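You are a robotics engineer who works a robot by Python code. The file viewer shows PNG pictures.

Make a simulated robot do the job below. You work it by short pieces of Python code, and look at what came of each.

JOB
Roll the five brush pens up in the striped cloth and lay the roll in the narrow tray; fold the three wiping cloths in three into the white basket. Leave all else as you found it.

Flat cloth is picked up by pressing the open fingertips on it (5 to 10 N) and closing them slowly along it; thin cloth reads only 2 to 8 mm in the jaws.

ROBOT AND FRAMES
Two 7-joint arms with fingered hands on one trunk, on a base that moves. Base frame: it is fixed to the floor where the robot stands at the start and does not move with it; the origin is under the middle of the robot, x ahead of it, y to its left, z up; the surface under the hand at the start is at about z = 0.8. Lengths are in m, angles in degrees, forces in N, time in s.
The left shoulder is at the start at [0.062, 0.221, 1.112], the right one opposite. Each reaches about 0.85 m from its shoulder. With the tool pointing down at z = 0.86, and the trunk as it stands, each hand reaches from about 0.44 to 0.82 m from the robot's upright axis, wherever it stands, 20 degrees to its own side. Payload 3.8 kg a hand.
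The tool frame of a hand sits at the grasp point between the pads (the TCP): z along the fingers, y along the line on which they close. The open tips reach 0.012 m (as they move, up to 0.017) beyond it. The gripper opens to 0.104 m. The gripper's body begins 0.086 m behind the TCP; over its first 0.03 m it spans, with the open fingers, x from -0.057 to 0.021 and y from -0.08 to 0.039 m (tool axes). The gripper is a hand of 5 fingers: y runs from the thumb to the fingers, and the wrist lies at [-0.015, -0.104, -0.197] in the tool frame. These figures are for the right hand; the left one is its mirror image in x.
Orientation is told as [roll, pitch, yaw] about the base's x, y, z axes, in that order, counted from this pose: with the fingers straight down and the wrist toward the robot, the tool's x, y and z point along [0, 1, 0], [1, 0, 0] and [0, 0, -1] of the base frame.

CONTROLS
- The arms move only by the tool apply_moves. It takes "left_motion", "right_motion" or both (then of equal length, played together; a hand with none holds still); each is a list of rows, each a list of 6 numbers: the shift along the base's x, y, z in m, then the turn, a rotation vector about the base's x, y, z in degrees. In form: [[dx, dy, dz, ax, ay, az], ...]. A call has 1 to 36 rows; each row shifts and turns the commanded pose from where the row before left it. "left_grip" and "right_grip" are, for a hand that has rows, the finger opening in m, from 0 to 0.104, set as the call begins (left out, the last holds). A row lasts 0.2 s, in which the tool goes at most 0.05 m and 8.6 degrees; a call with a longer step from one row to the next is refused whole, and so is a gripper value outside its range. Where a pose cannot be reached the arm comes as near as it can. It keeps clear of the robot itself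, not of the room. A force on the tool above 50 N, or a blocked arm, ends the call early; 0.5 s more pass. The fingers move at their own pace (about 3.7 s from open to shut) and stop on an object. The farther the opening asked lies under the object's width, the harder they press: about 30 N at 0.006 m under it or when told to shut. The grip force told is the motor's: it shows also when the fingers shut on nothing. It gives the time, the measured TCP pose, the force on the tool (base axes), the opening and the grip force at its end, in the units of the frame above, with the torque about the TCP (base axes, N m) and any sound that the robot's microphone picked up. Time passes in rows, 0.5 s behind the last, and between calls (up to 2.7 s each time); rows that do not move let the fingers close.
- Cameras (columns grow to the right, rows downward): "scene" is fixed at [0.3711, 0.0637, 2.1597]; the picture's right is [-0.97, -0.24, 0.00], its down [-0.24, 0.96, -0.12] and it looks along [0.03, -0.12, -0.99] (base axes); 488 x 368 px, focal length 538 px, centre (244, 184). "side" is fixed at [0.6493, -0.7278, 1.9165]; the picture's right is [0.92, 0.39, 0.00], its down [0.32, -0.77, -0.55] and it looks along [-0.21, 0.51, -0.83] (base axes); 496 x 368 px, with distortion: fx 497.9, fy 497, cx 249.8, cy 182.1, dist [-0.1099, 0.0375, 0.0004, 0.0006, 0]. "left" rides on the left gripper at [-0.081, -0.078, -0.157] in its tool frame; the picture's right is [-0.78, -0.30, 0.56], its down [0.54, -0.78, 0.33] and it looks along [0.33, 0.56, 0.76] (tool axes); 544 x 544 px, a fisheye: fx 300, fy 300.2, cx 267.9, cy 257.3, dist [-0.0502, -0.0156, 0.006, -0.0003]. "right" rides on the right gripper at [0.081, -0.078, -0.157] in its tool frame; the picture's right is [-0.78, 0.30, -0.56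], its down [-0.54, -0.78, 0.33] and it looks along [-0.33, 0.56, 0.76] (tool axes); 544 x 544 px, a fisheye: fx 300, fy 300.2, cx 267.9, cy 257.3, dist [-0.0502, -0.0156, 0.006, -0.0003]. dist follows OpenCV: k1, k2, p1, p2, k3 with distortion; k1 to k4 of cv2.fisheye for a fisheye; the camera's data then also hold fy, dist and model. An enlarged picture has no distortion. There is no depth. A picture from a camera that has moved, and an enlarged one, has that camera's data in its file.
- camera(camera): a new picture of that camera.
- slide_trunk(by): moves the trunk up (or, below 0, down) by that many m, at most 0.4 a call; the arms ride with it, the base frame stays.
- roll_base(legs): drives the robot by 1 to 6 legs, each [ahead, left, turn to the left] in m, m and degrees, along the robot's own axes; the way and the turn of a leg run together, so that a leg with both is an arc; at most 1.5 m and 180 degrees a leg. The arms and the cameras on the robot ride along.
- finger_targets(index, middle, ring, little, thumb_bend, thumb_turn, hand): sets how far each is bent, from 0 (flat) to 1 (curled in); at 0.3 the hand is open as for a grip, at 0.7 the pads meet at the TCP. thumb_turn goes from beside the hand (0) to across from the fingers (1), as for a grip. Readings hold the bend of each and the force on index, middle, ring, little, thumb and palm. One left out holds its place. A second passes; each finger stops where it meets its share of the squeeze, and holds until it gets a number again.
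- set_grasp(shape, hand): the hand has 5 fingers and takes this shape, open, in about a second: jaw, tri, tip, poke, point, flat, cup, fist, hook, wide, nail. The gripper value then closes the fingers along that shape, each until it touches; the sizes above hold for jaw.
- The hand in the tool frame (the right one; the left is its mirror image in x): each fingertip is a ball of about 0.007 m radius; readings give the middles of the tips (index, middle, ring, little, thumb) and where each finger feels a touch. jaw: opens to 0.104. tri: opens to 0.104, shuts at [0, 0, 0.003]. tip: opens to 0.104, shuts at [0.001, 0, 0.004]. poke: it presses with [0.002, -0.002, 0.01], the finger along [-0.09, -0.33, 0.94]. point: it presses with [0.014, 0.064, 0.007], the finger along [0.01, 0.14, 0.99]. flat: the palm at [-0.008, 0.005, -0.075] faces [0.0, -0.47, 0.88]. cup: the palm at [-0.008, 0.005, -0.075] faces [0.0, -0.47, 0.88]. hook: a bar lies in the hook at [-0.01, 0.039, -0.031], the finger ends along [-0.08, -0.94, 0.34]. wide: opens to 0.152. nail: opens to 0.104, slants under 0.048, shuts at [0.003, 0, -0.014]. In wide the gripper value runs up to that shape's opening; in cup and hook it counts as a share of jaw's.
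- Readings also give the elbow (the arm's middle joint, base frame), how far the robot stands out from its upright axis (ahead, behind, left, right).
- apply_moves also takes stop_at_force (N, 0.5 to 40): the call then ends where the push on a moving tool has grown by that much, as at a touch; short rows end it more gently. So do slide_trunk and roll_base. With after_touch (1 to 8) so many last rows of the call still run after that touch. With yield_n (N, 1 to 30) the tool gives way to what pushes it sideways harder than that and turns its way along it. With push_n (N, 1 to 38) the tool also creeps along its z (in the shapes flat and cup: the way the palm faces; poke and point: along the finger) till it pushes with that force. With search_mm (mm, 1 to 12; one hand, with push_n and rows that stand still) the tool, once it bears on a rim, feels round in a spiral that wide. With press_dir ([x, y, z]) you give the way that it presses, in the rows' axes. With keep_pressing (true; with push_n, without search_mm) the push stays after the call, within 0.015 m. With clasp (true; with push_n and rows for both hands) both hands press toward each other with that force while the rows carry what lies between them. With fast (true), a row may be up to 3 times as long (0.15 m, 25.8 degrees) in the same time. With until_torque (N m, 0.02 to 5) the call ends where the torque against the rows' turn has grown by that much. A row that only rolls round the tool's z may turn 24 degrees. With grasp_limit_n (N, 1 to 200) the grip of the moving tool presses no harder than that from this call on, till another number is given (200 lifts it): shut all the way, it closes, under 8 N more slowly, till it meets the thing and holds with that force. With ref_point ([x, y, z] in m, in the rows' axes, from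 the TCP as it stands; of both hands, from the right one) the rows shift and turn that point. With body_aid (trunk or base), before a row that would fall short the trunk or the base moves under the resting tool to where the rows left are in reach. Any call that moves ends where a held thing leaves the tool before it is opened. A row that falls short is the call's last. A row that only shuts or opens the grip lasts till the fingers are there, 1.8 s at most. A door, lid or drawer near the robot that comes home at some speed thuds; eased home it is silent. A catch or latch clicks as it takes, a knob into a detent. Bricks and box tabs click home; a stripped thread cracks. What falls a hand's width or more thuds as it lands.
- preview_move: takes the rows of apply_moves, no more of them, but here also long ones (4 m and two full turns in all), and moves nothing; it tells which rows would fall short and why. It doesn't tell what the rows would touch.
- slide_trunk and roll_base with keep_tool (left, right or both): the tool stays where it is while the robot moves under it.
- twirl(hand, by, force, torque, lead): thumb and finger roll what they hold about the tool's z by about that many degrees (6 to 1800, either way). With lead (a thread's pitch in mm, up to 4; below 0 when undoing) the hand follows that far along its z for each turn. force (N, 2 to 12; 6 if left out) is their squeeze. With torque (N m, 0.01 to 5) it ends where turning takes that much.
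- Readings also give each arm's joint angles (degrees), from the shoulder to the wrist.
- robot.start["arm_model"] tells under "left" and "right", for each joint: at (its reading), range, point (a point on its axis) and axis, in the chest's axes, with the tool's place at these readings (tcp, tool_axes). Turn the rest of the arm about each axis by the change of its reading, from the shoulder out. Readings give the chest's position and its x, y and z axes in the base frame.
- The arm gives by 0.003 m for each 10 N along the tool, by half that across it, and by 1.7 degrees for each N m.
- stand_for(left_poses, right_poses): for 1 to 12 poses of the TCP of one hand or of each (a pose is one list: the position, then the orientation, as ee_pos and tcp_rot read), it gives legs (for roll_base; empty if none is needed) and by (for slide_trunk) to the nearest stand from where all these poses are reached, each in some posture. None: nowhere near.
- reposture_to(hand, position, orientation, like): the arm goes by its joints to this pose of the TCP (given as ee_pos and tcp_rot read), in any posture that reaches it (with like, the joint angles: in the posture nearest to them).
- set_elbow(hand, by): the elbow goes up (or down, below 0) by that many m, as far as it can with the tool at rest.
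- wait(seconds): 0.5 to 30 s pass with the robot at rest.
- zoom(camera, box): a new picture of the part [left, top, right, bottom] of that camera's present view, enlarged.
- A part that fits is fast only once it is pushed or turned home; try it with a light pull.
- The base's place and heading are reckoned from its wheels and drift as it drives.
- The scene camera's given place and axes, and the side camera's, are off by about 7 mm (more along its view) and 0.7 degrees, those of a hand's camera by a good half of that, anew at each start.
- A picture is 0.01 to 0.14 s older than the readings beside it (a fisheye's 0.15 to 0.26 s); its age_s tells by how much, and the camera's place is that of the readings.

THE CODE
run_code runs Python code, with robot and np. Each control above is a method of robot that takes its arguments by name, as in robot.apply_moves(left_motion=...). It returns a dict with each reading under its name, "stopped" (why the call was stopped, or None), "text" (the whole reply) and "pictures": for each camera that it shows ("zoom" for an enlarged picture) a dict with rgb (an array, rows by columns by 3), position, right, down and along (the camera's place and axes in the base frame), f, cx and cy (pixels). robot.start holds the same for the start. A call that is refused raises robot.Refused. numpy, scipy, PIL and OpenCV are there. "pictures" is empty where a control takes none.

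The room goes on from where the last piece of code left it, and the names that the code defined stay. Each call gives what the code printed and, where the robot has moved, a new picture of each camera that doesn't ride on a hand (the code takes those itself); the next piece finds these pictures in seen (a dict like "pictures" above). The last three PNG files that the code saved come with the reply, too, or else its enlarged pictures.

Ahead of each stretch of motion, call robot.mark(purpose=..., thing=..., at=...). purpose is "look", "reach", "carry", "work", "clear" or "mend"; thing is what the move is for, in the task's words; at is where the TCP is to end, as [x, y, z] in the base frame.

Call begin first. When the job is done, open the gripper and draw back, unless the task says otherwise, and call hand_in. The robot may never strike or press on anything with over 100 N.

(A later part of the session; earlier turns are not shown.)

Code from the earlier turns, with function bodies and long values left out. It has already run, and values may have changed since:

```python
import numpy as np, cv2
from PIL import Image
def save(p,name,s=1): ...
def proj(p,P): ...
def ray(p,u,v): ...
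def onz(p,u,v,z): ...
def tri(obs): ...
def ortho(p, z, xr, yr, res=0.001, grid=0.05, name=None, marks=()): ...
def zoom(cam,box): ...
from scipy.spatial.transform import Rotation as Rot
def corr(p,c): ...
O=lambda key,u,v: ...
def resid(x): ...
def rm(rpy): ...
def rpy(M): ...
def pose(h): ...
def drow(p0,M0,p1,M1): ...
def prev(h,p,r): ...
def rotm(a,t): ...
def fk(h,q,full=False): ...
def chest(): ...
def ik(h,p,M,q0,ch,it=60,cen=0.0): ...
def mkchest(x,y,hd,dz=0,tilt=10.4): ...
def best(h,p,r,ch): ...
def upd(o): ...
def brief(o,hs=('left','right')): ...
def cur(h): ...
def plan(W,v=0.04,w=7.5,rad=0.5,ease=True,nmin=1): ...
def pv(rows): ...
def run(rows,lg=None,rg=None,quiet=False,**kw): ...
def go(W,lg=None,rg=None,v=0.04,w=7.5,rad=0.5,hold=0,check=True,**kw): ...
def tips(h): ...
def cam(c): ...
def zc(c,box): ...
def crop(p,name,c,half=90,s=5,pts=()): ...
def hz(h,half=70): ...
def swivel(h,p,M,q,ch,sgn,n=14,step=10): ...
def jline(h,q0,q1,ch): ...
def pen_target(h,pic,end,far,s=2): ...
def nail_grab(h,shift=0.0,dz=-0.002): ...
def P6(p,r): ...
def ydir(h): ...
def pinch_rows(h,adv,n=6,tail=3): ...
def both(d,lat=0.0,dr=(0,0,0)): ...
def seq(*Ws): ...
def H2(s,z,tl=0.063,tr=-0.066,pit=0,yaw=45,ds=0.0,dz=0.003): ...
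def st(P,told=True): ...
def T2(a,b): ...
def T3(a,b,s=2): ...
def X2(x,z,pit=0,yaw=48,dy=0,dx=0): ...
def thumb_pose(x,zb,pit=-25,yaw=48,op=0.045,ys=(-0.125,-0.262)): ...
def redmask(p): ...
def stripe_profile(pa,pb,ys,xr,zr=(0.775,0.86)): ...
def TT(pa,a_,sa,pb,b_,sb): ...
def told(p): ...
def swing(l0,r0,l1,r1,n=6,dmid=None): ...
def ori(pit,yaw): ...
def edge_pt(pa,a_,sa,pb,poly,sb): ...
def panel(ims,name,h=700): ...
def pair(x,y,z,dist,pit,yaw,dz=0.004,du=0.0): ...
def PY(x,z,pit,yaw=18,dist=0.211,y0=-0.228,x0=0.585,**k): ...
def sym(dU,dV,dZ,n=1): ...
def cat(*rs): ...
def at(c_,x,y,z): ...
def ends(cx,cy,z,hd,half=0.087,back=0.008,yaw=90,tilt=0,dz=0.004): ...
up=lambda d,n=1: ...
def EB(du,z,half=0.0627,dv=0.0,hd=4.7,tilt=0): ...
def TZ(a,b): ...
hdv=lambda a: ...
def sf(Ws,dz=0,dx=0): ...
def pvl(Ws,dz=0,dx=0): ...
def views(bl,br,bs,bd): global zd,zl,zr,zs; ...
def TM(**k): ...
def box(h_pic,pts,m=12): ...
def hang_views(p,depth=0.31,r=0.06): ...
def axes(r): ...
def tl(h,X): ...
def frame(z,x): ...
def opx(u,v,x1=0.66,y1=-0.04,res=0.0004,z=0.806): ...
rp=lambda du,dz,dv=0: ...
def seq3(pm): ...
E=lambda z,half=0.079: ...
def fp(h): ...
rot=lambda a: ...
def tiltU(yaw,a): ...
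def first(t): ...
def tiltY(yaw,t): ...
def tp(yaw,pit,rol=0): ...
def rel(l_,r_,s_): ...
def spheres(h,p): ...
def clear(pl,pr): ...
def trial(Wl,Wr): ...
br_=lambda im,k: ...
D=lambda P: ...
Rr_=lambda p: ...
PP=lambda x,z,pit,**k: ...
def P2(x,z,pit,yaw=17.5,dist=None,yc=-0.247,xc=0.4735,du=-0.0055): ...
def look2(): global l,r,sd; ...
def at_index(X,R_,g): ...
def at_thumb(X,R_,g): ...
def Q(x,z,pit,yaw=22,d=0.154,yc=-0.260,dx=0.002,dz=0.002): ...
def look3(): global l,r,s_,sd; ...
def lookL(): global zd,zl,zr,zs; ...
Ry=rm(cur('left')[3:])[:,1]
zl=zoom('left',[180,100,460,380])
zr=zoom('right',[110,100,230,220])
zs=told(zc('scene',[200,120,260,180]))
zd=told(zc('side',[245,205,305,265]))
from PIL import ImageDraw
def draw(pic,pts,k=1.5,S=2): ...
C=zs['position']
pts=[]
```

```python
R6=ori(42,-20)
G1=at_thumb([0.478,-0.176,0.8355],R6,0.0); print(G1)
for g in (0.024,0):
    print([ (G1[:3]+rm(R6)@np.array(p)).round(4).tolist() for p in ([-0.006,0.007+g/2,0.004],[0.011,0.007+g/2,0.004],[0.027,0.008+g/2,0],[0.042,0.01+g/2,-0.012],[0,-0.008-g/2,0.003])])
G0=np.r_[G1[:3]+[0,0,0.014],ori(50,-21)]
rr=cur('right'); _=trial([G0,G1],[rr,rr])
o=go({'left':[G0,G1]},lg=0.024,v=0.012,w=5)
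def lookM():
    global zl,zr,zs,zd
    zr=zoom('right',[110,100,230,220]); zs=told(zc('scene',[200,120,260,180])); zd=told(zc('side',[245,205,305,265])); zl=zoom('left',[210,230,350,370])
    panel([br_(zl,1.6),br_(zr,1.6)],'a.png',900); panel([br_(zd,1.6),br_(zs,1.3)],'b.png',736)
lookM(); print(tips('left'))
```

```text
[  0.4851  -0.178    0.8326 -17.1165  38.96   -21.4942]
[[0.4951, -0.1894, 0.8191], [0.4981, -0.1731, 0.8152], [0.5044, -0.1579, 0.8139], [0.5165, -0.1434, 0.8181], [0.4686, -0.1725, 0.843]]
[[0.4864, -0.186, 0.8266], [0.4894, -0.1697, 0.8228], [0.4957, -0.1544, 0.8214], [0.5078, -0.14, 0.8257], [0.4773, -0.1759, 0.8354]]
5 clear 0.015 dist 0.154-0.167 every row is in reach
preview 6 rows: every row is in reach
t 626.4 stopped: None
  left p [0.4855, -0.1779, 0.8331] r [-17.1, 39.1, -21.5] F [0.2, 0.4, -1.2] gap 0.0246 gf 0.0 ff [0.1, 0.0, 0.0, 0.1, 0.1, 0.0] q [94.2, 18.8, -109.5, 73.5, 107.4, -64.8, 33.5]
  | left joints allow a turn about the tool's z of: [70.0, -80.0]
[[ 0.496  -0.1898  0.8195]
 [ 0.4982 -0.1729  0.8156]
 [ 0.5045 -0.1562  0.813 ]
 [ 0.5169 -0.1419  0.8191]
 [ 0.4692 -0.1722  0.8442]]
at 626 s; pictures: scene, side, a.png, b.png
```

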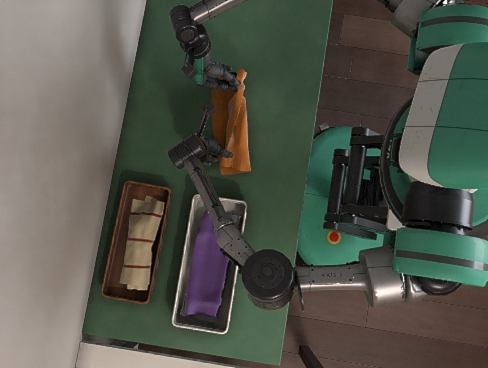

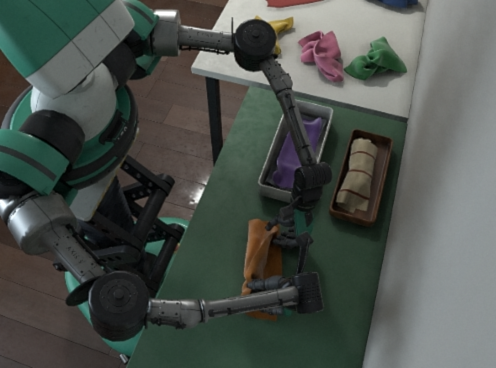

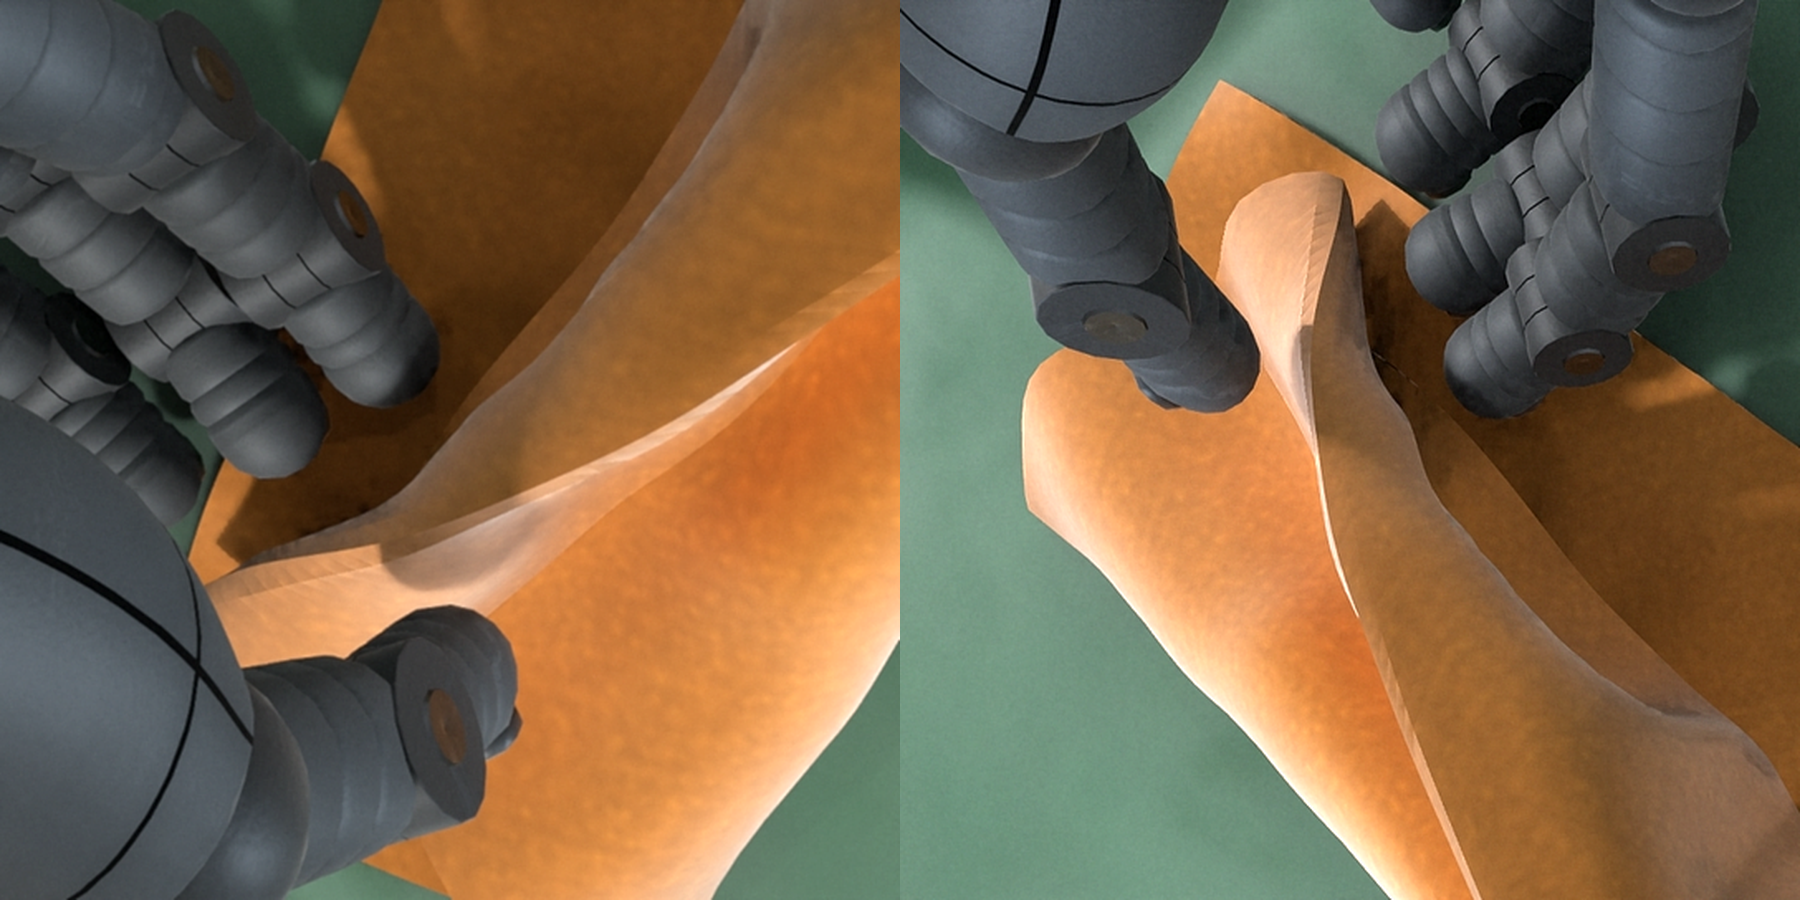

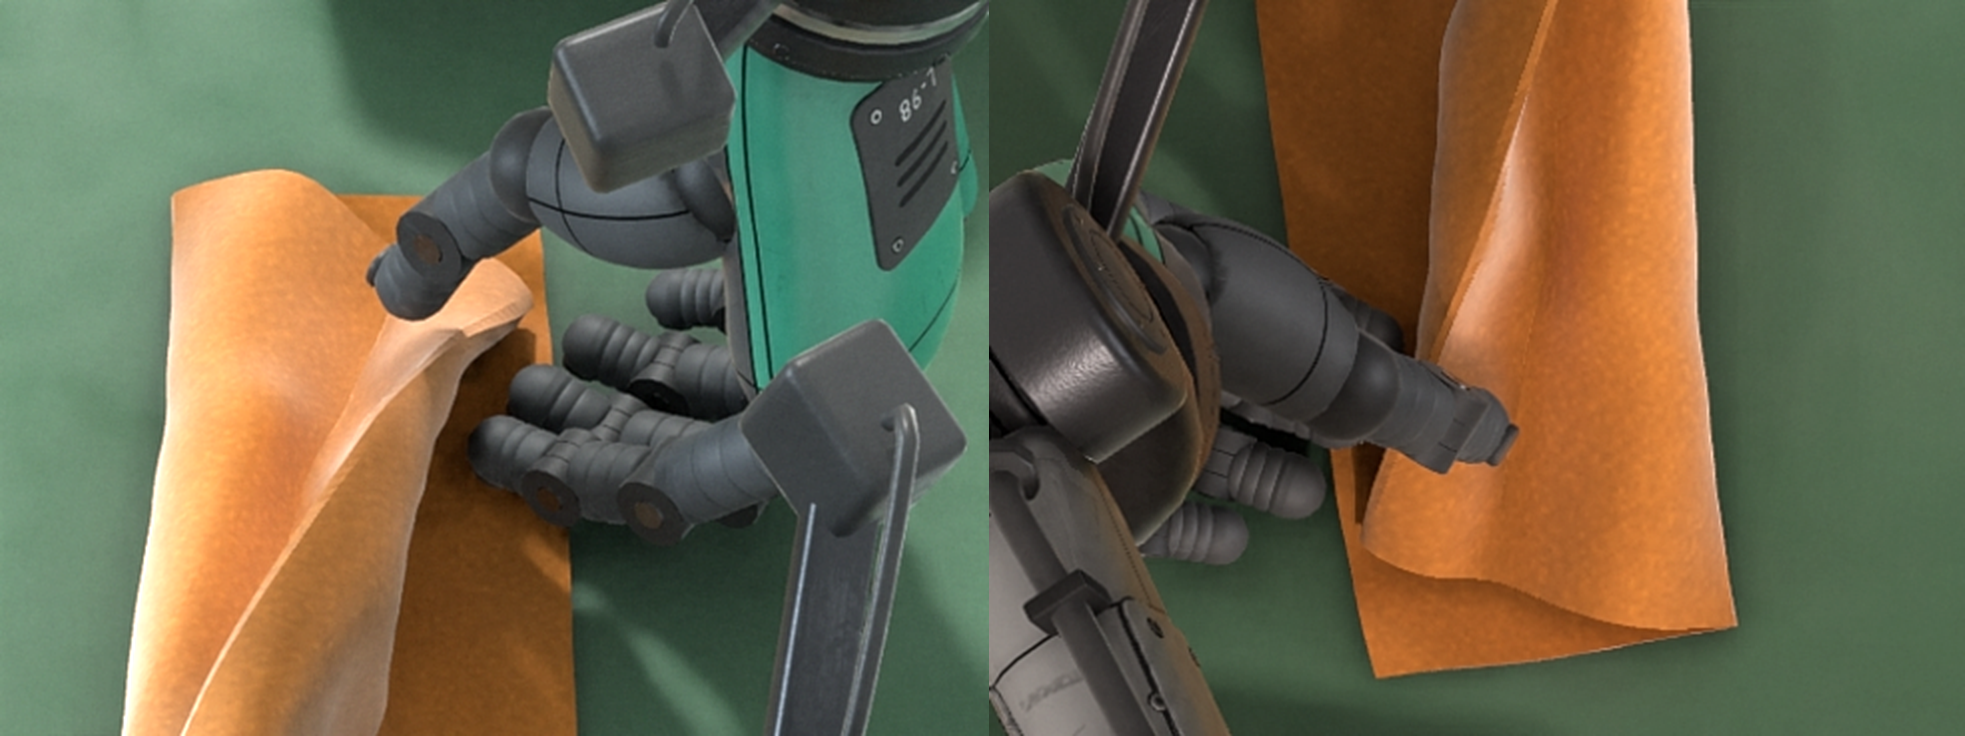

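```python
o=run({'left':[[-0.0015,0,0,0,0,0]]*2+[[0]*6]*4},lg=0.0,grasp_limit_n=18)
lookM(); print(tips('left'))
```

```text
t 628.1 stopped: None
  left p [0.4823, -0.1778, 0.8323] r [-17.2, 39.2, -21.5] F [0.3, 0.2, -1.2] gap 0.0 gf 18.3 ff [0.0, 0.1, 0.0, 0.1, 0.1, 0.0] q [94.2, 19.2, -109.6, 74.4, 107.2, -64.7, 34.0]
  | left joints allow a turn about the tool's z of: [70.0, -80.0]
[[ 0.4799 -0.1842  0.8291]
 [ 0.483  -0.1665  0.8247]
 [ 0.4879 -0.1508  0.8256]
 [ 0.4995 -0.1363  0.8298]
 [ 0.471  -0.174   0.8356]]
at 628 s; pictures: scene, side, a.png, b.png
```

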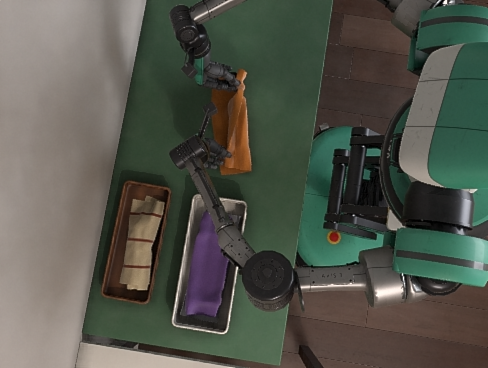

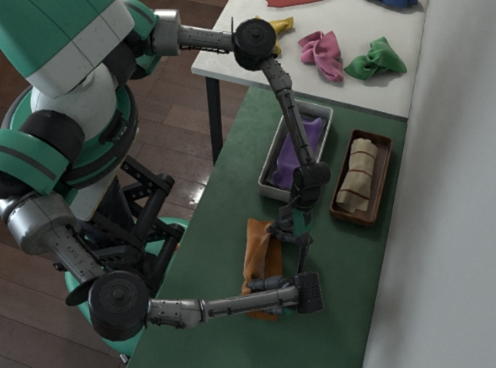

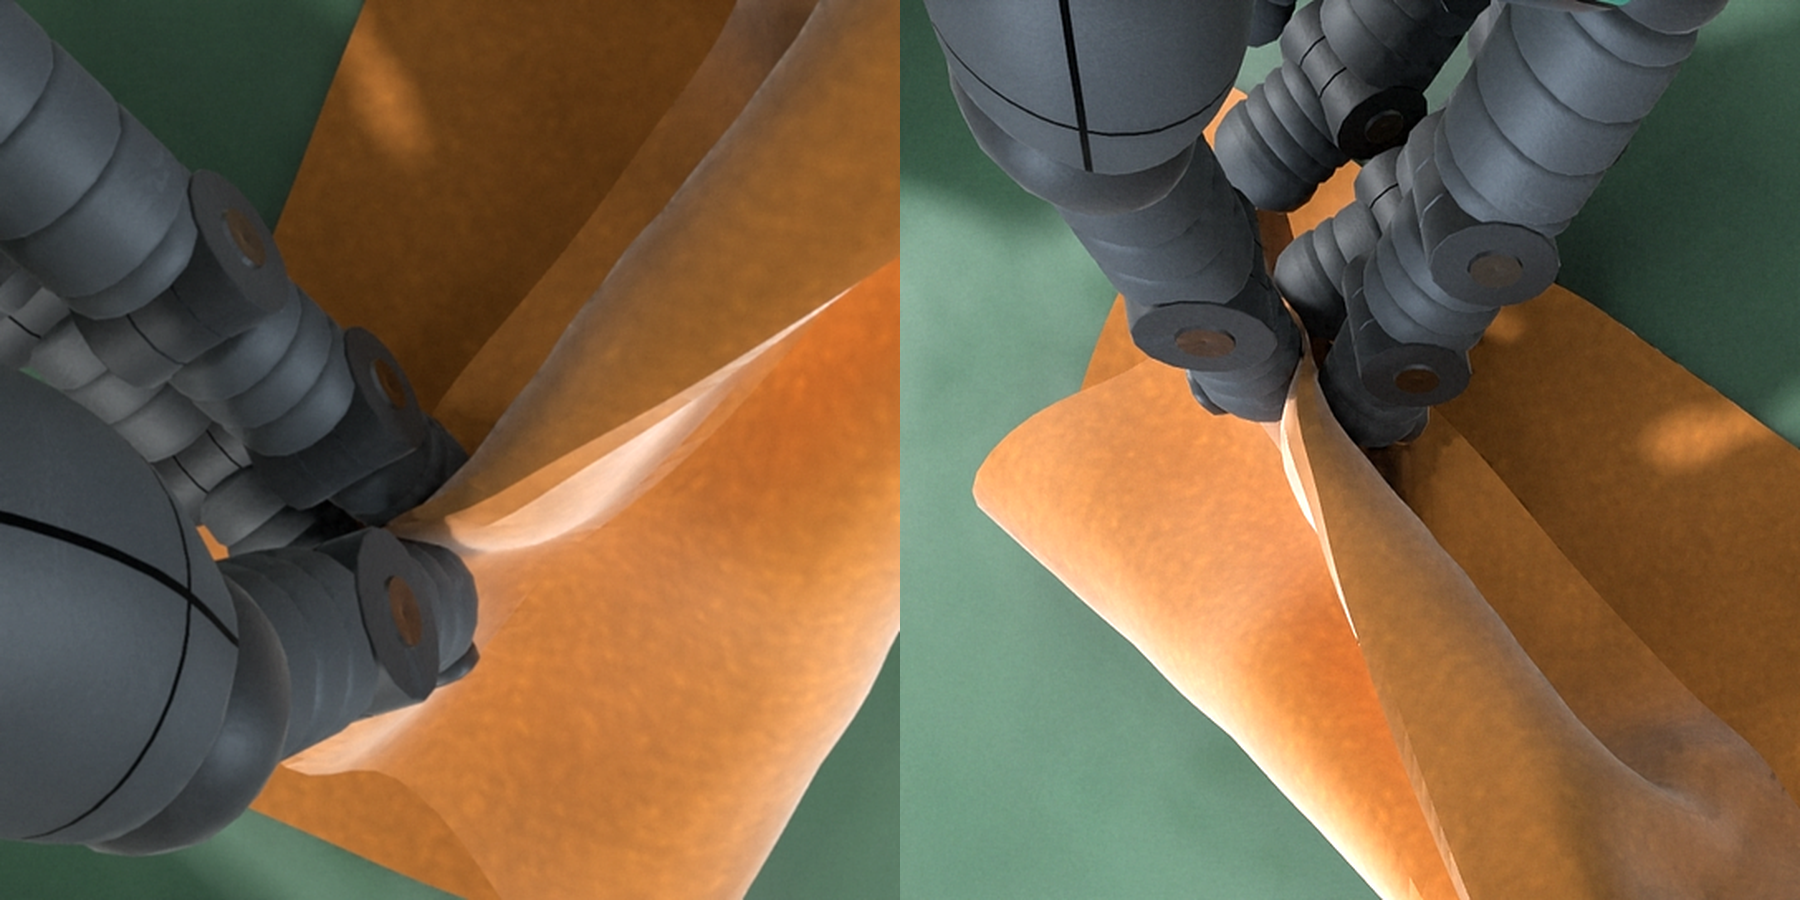

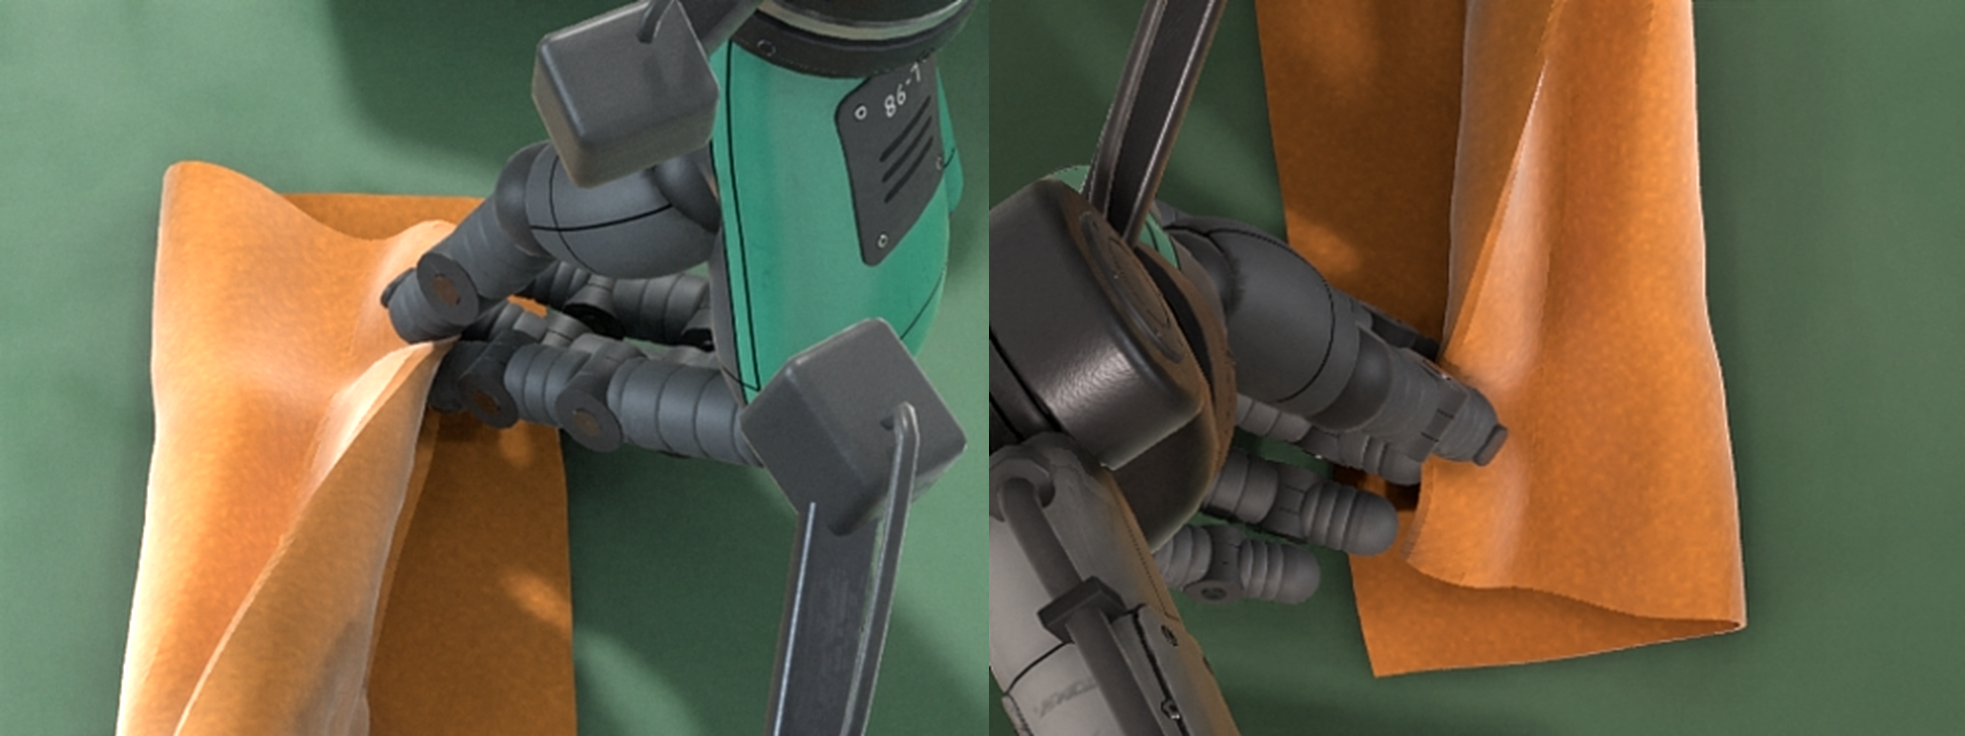

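```python
ortho(told(zc('side',[215,190,365,340])),0.803,(0.36,0.66),(-0.43,-0.08),res=0.0004,grid=0.02,name='a.png')
ortho(told(zc('scene',[150,40,320,210])),0.803,(0.36,0.66),(-0.43,-0.08),res=0.0004,grid=0.02,name='b.png')
```

```text
at 628 s; pictures: a.png, b.png
```

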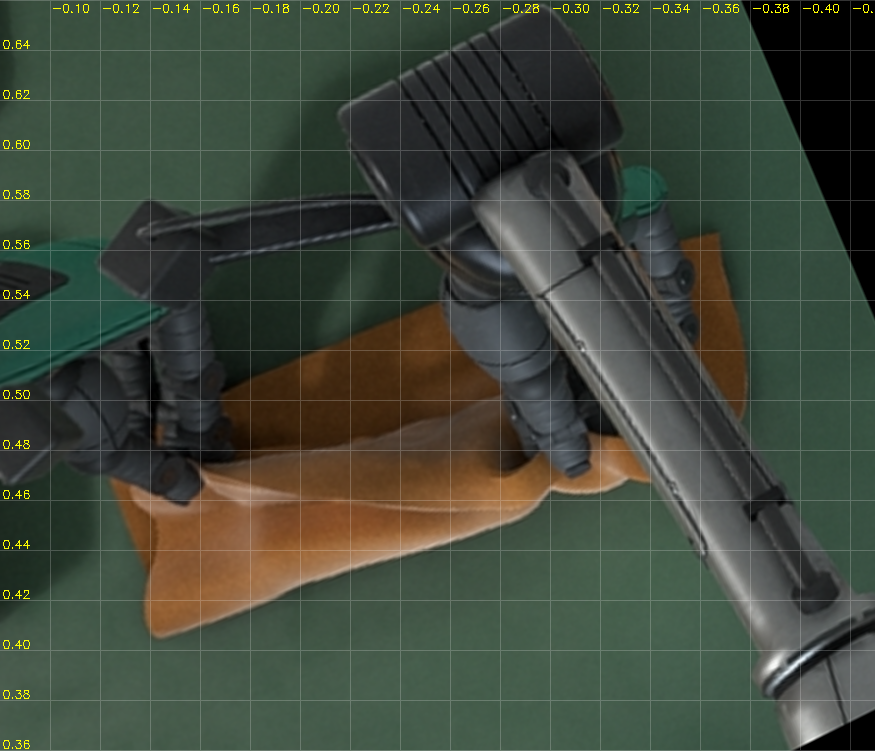

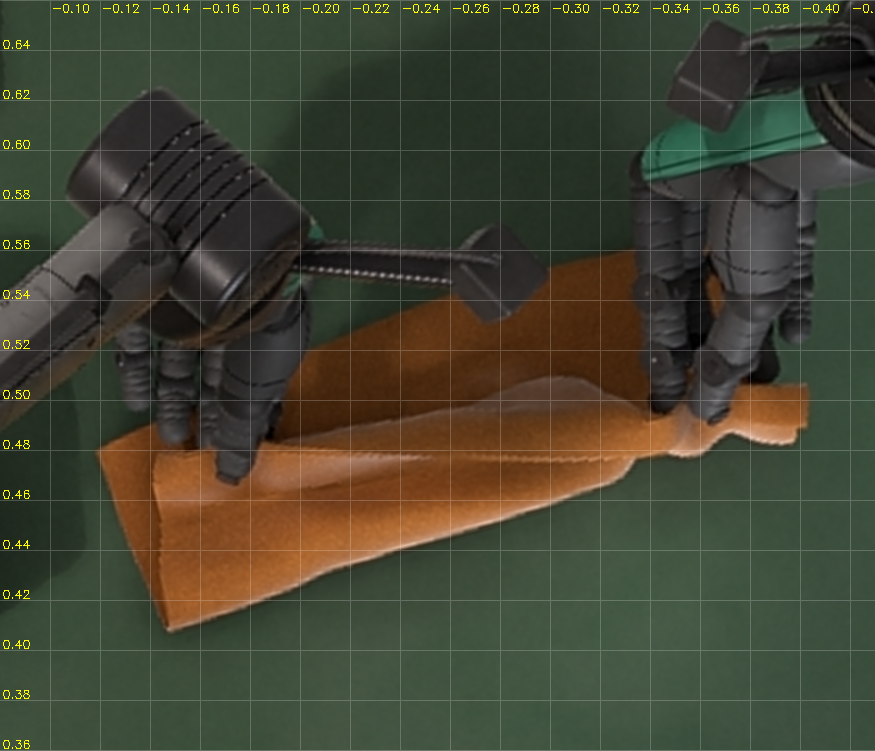

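```python
def F(s,z,pit,yaw=16,d=0.174,c=(0.527,-0.2375),hd=19,dz=0.002,ohd=None):
    a=np.radians(hd); u=np.array([np.cos(a),np.sin(a),0]); v=np.array([-u[1],u[0],0]); C_=np.array([c[0],c[1],z])+u*s
    oh=hd if ohd is None else ohd; b=np.radians(oh); vo=np.array([-np.sin(b),np.cos(b),0])
    O=lambda yw: rpy(Rot.from_rotvec(vo*np.radians(pit)).as_matrix()@rm([0,0,yw+oh]))
    return {'left':np.r_[C_+v*d/2+[0,0,dz],O(-yaw)],'right':np.r_[C_-v*d/2,O(yaw)]}
f0=F(-0.086,0.882,60); print(f0)
S=seq(f0,F(-0.09,0.863,64),F(-0.074,0.849,62),F(-0.054,0.837,56),F(-0.031,0.828,42),F(-0.012,0.824,30))
_=trial(S['left'][:1],S['right'][:1]); _=trial(S['left'],S['right'])
```

```text
{'left': array([  0.4174,  -0.1832,   0.884 , -25.5206,  56.354 , -10.8339]), 'right': array([ 0.474 , -0.3478,  0.882 , 25.5206, 56.354 , 48.8339])}
5 clear 0.005 dist 0.167-0.174 every row is in reach
10 clear 0.005 dist 0.167-0.174 every row is in reach
at 628 s; pictures: scene, side
```

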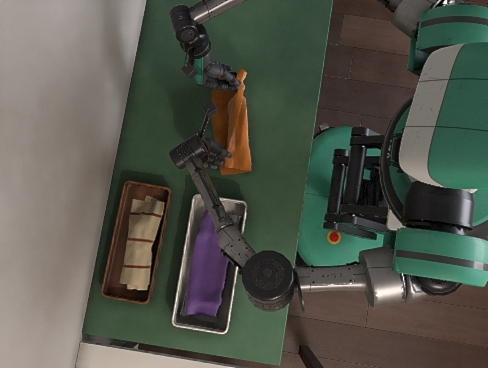

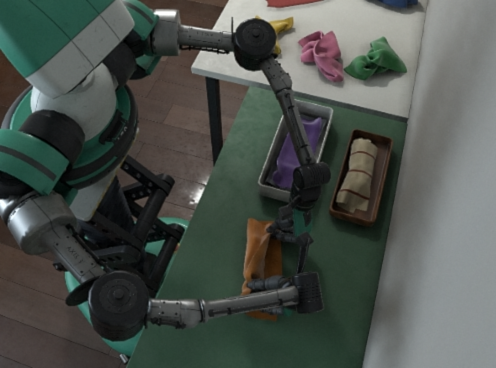

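```python
f0=F(-0.062,0.883,60)
robot.mark(purpose='work',thing='orange wiping cloth',at=[float(v) for v in f0['left'][:3]])
o=go(seq(f0),v=0.016,w=5)
look3()
```

```text
preview 7 rows: every row is in reach
t 630.4 stopped: None
  left p [0.4399, -0.1753, 0.8849] r [-25.0, 56.3, -10.8] F [0.2, -0.6, -1.7] gap 0.0 gf 17.9 ff [0.1, 0.0, 0.0, 0.0, 0.0, 0.0] q [96.2, 24.6, -107.3, 78.5, 119.8, -74.8, 49.0]
  right p [0.4961, -0.3403, 0.8836] r [25.7, 56.4, 48.9] F [-0.2, 0.0, -0.3] gap 0.0 gf 17.7 ff [0.1, 0.0, 0.1, 0.0, 0.1, 0.1] q [91.0, 26.7, -100.4, 61.1, 109.3, -95.8, 8.4]
  | left joints allow a turn about the tool's z of: [110.0, -70.0] / right joints allow a turn about the tool's z of: [90.0, -50.0]
at 631 s; pictures: scene, side, a.png, b.png
```

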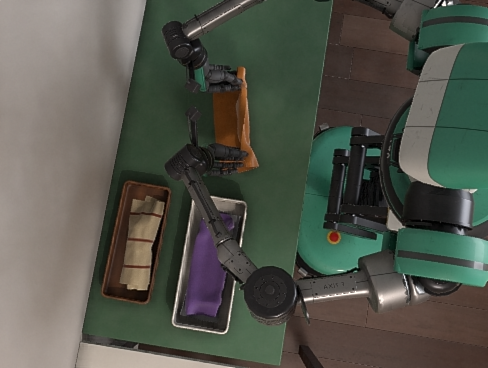

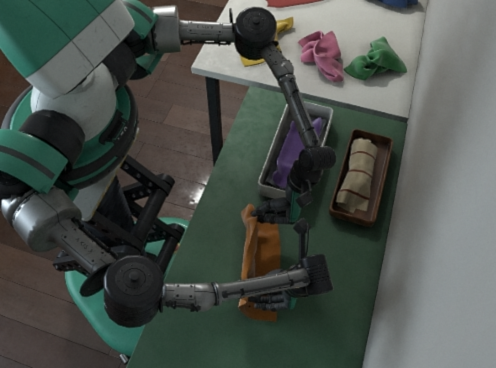

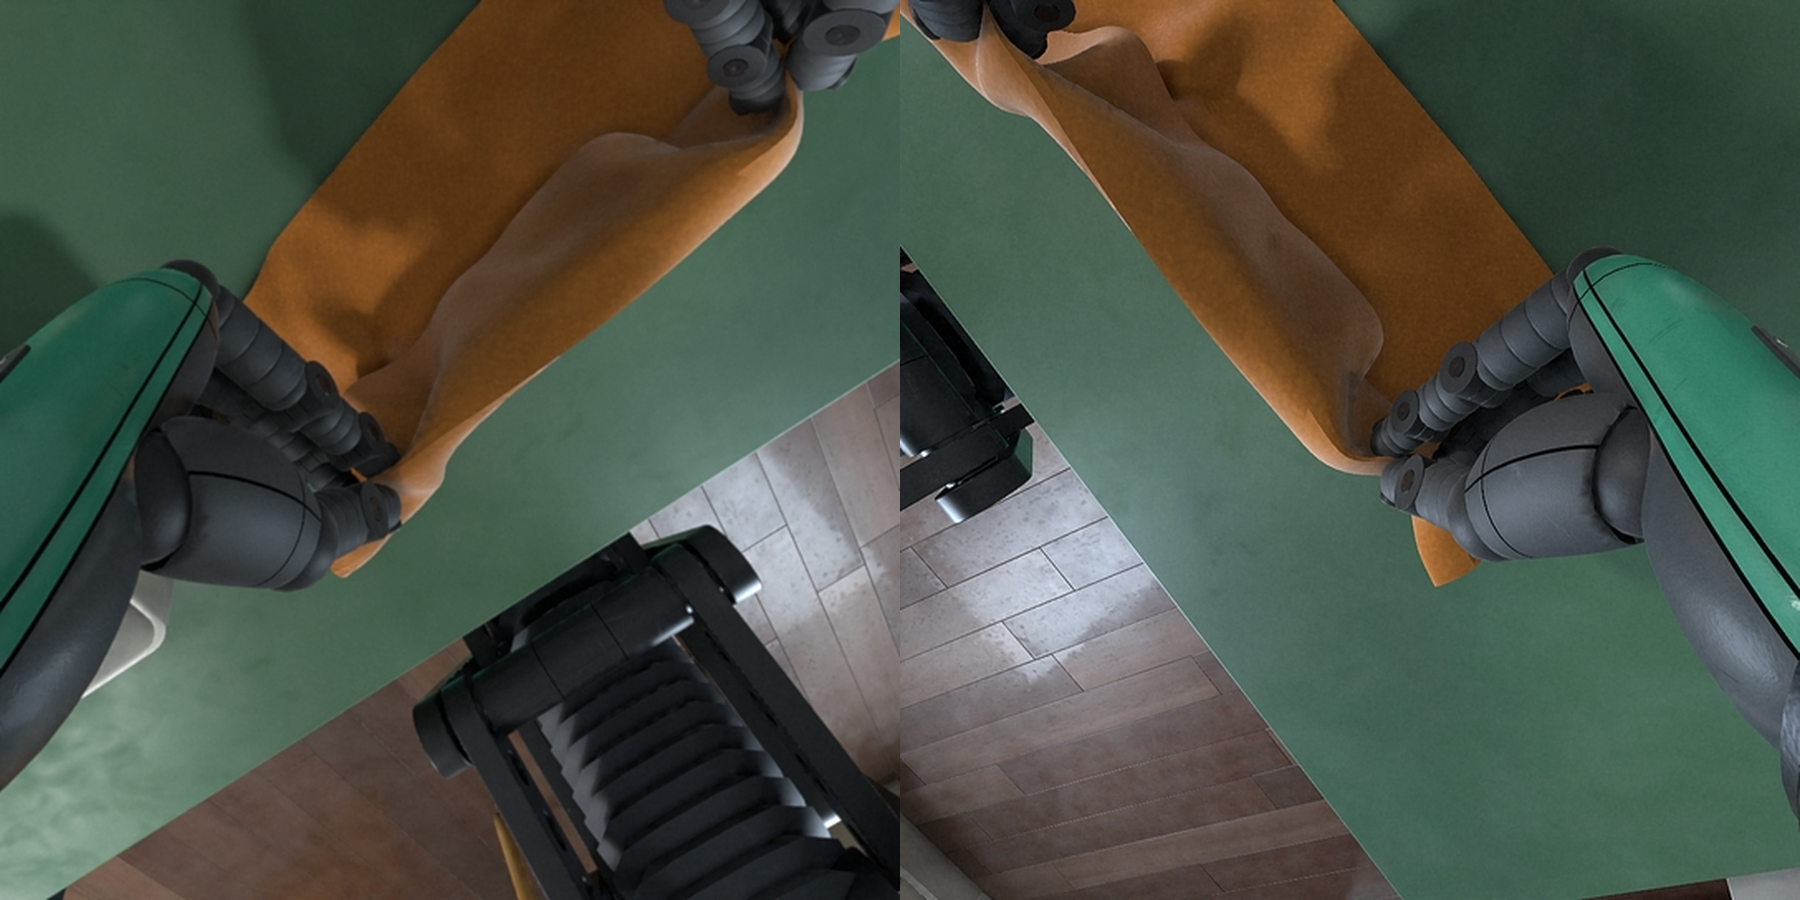

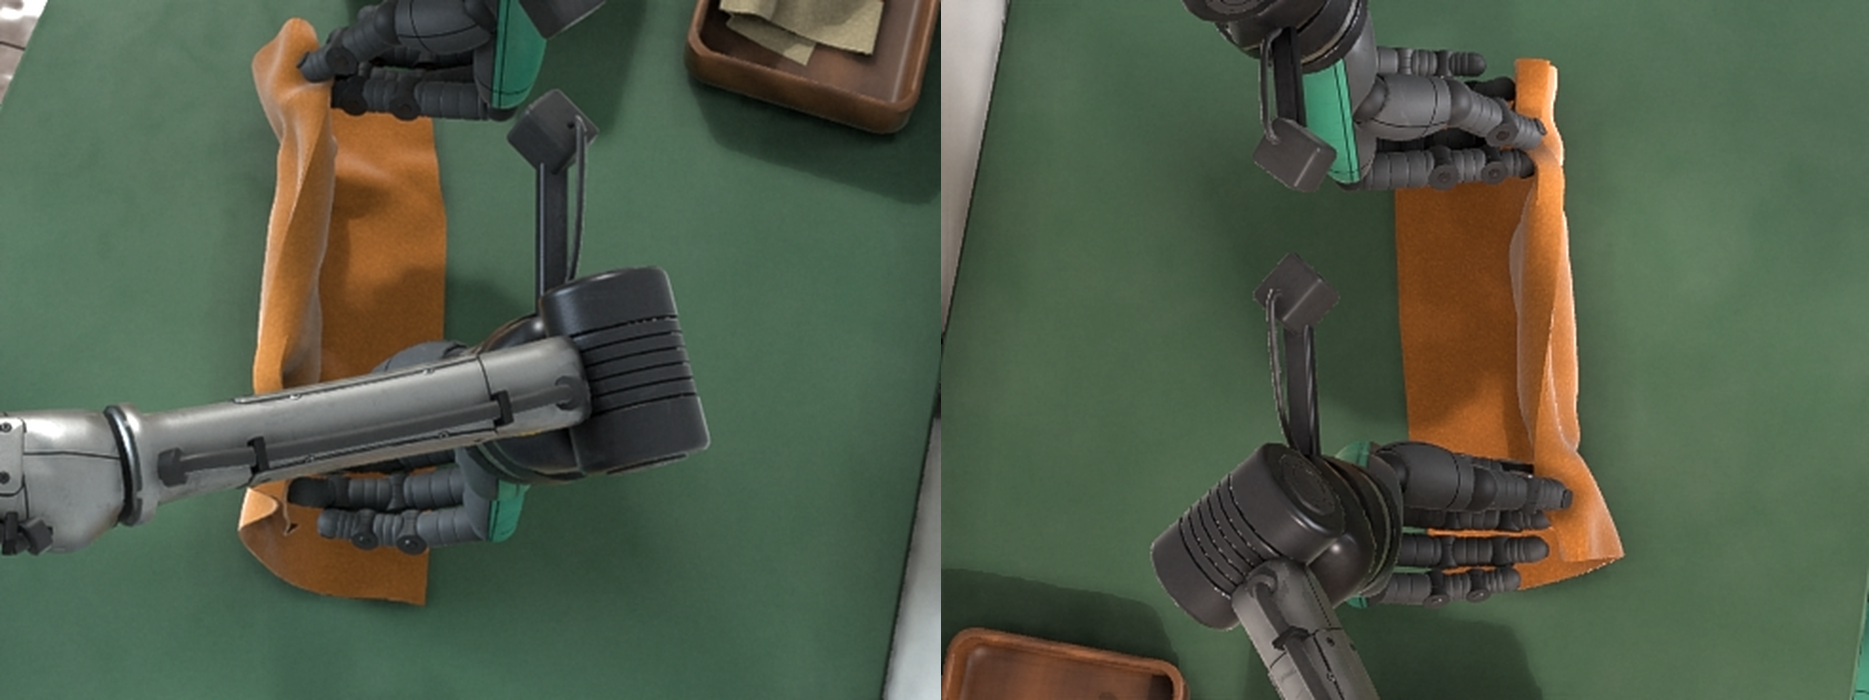

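```python
S=seq(F(-0.080,0.866,65),F(-0.076,0.857,65),F(-0.062,0.847,62),F(-0.045,0.837,55),F(-0.026,0.829,43))
robot.mark(purpose='work',thing='orange wiping cloth',at=[float(v) for v in S['left'][-1][:3]])
o=go(S,v=0.012,w=4)
look3()
```

```text
preview 11 rows: every row is in reach
t 633.3 stopped: None
  left p [0.4742, -0.1638, 0.8307] r [-14.8, 40.7, -2.6] F [0.1, -0.4, -1.2] gap 0.0 gf 18.3 ff [0.0, 0.0, 0.0, 0.0, 0.0, 0.1] q [97.4, 24.7, -113.2, 83.0, 104.8, -60.6, 54.4]
  right p [0.5308, -0.3284, 0.8283] r [14.2, 41.2, 40.5] F [-0.8, 0.2, -0.2] gap 0.0 gf 18.3 ff [0.0, 0.0, 0.1, 0.1, 0.0, 0.0] q [88.8, 30.2, -101.0, 67.3, 101.2, -76.9, 8.1]
  | left joints allow a turn about the tool's z of: [100.0, -80.0] / right joints allow a turn about the tool's z of: [100.0, -50.0]
at 633 s; pictures: scene, side, a.png, b.png
```

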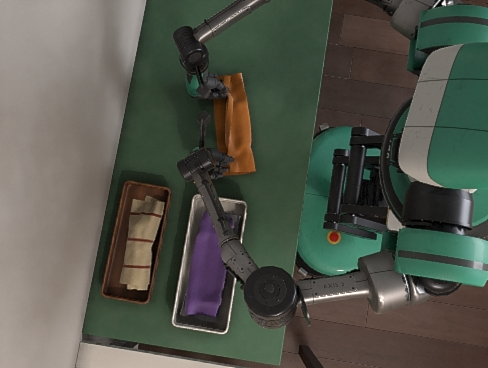

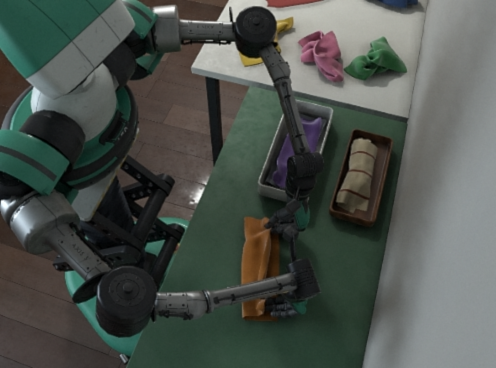

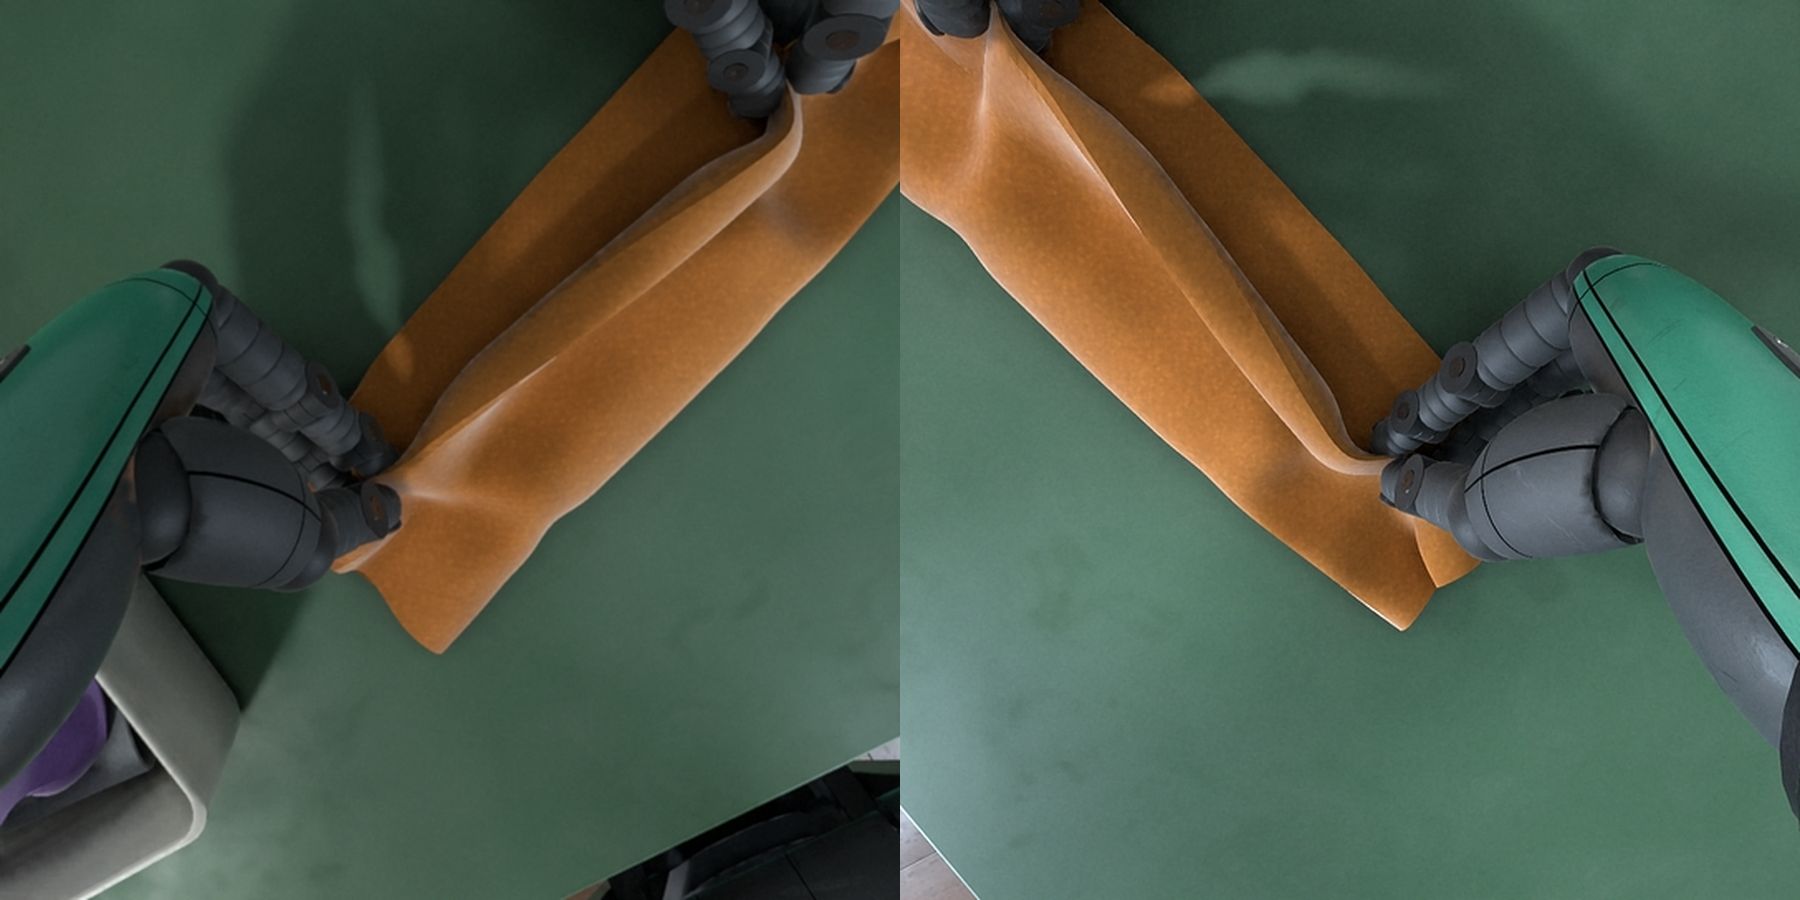

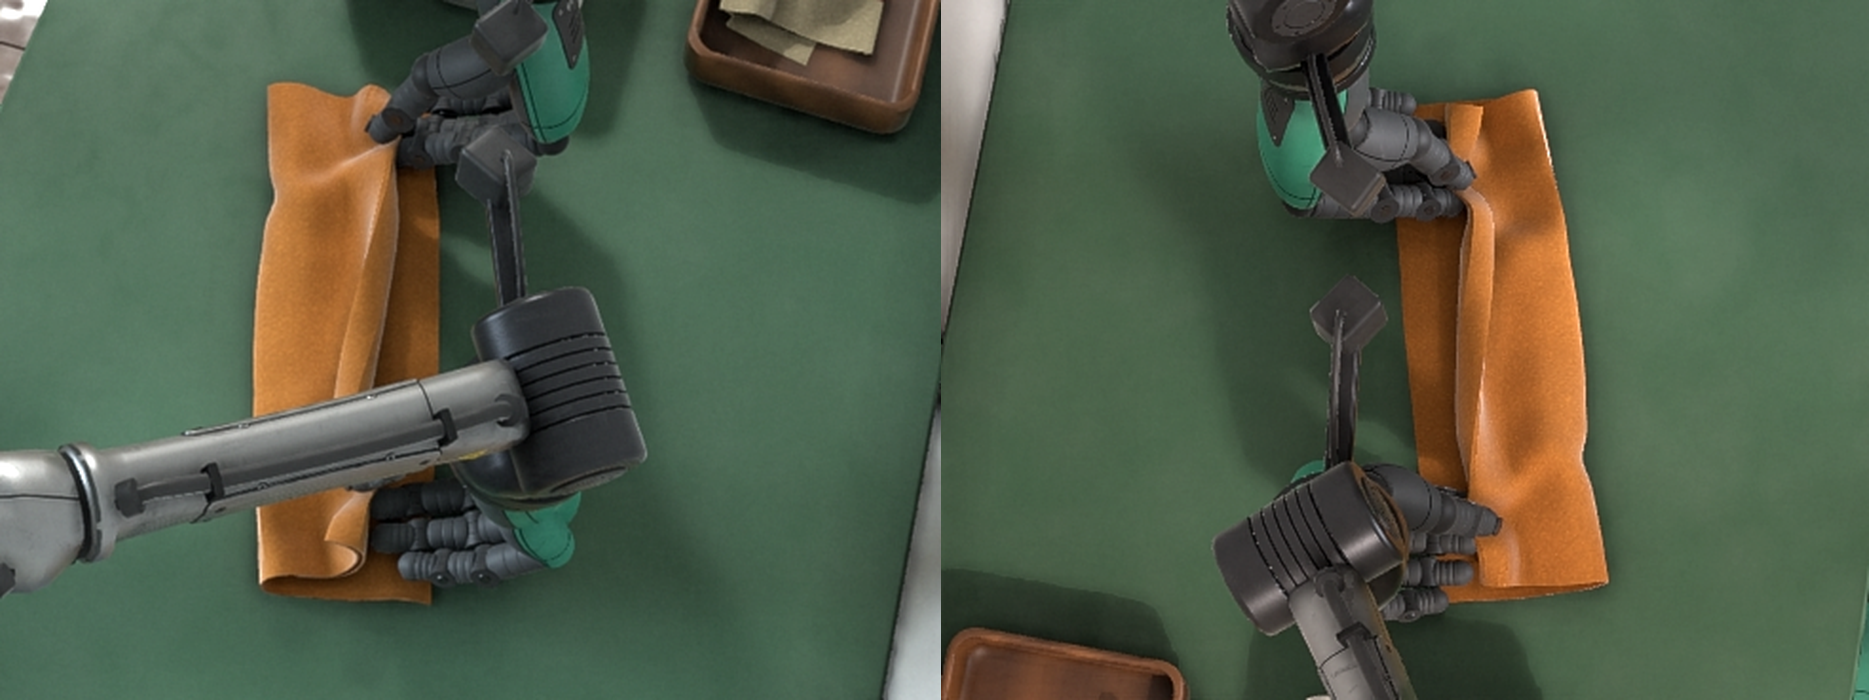

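```python
ortho(told(zc('scene',[150,40,320,210])),0.803,(0.36,0.66),(-0.43,-0.08),res=0.0004,grid=0.02,name='b.png')
zd=told(zc('side',[235,285,295,335])); panel([br_(zd,1.6)],'a.png',736)
S=seq(F(-0.018,0.8255,34)); _=trial(S['left'],S['right'])
S=seq(F(-0.018,0.8255,34),F(-0.012,0.8235,24),F(0.002,0.8175,12),F(0.024,0.8165,10),F(0.034,0.85,6)); _=trial(S['left'],S['right'])
```

```text
2 clear 0.005 dist 0.174-0.174 every row is in reach
7 clear 0.005 dist 0.174-0.174 every row is in reach
at 633 s; pictures: scene, side, b.png, a.png
```

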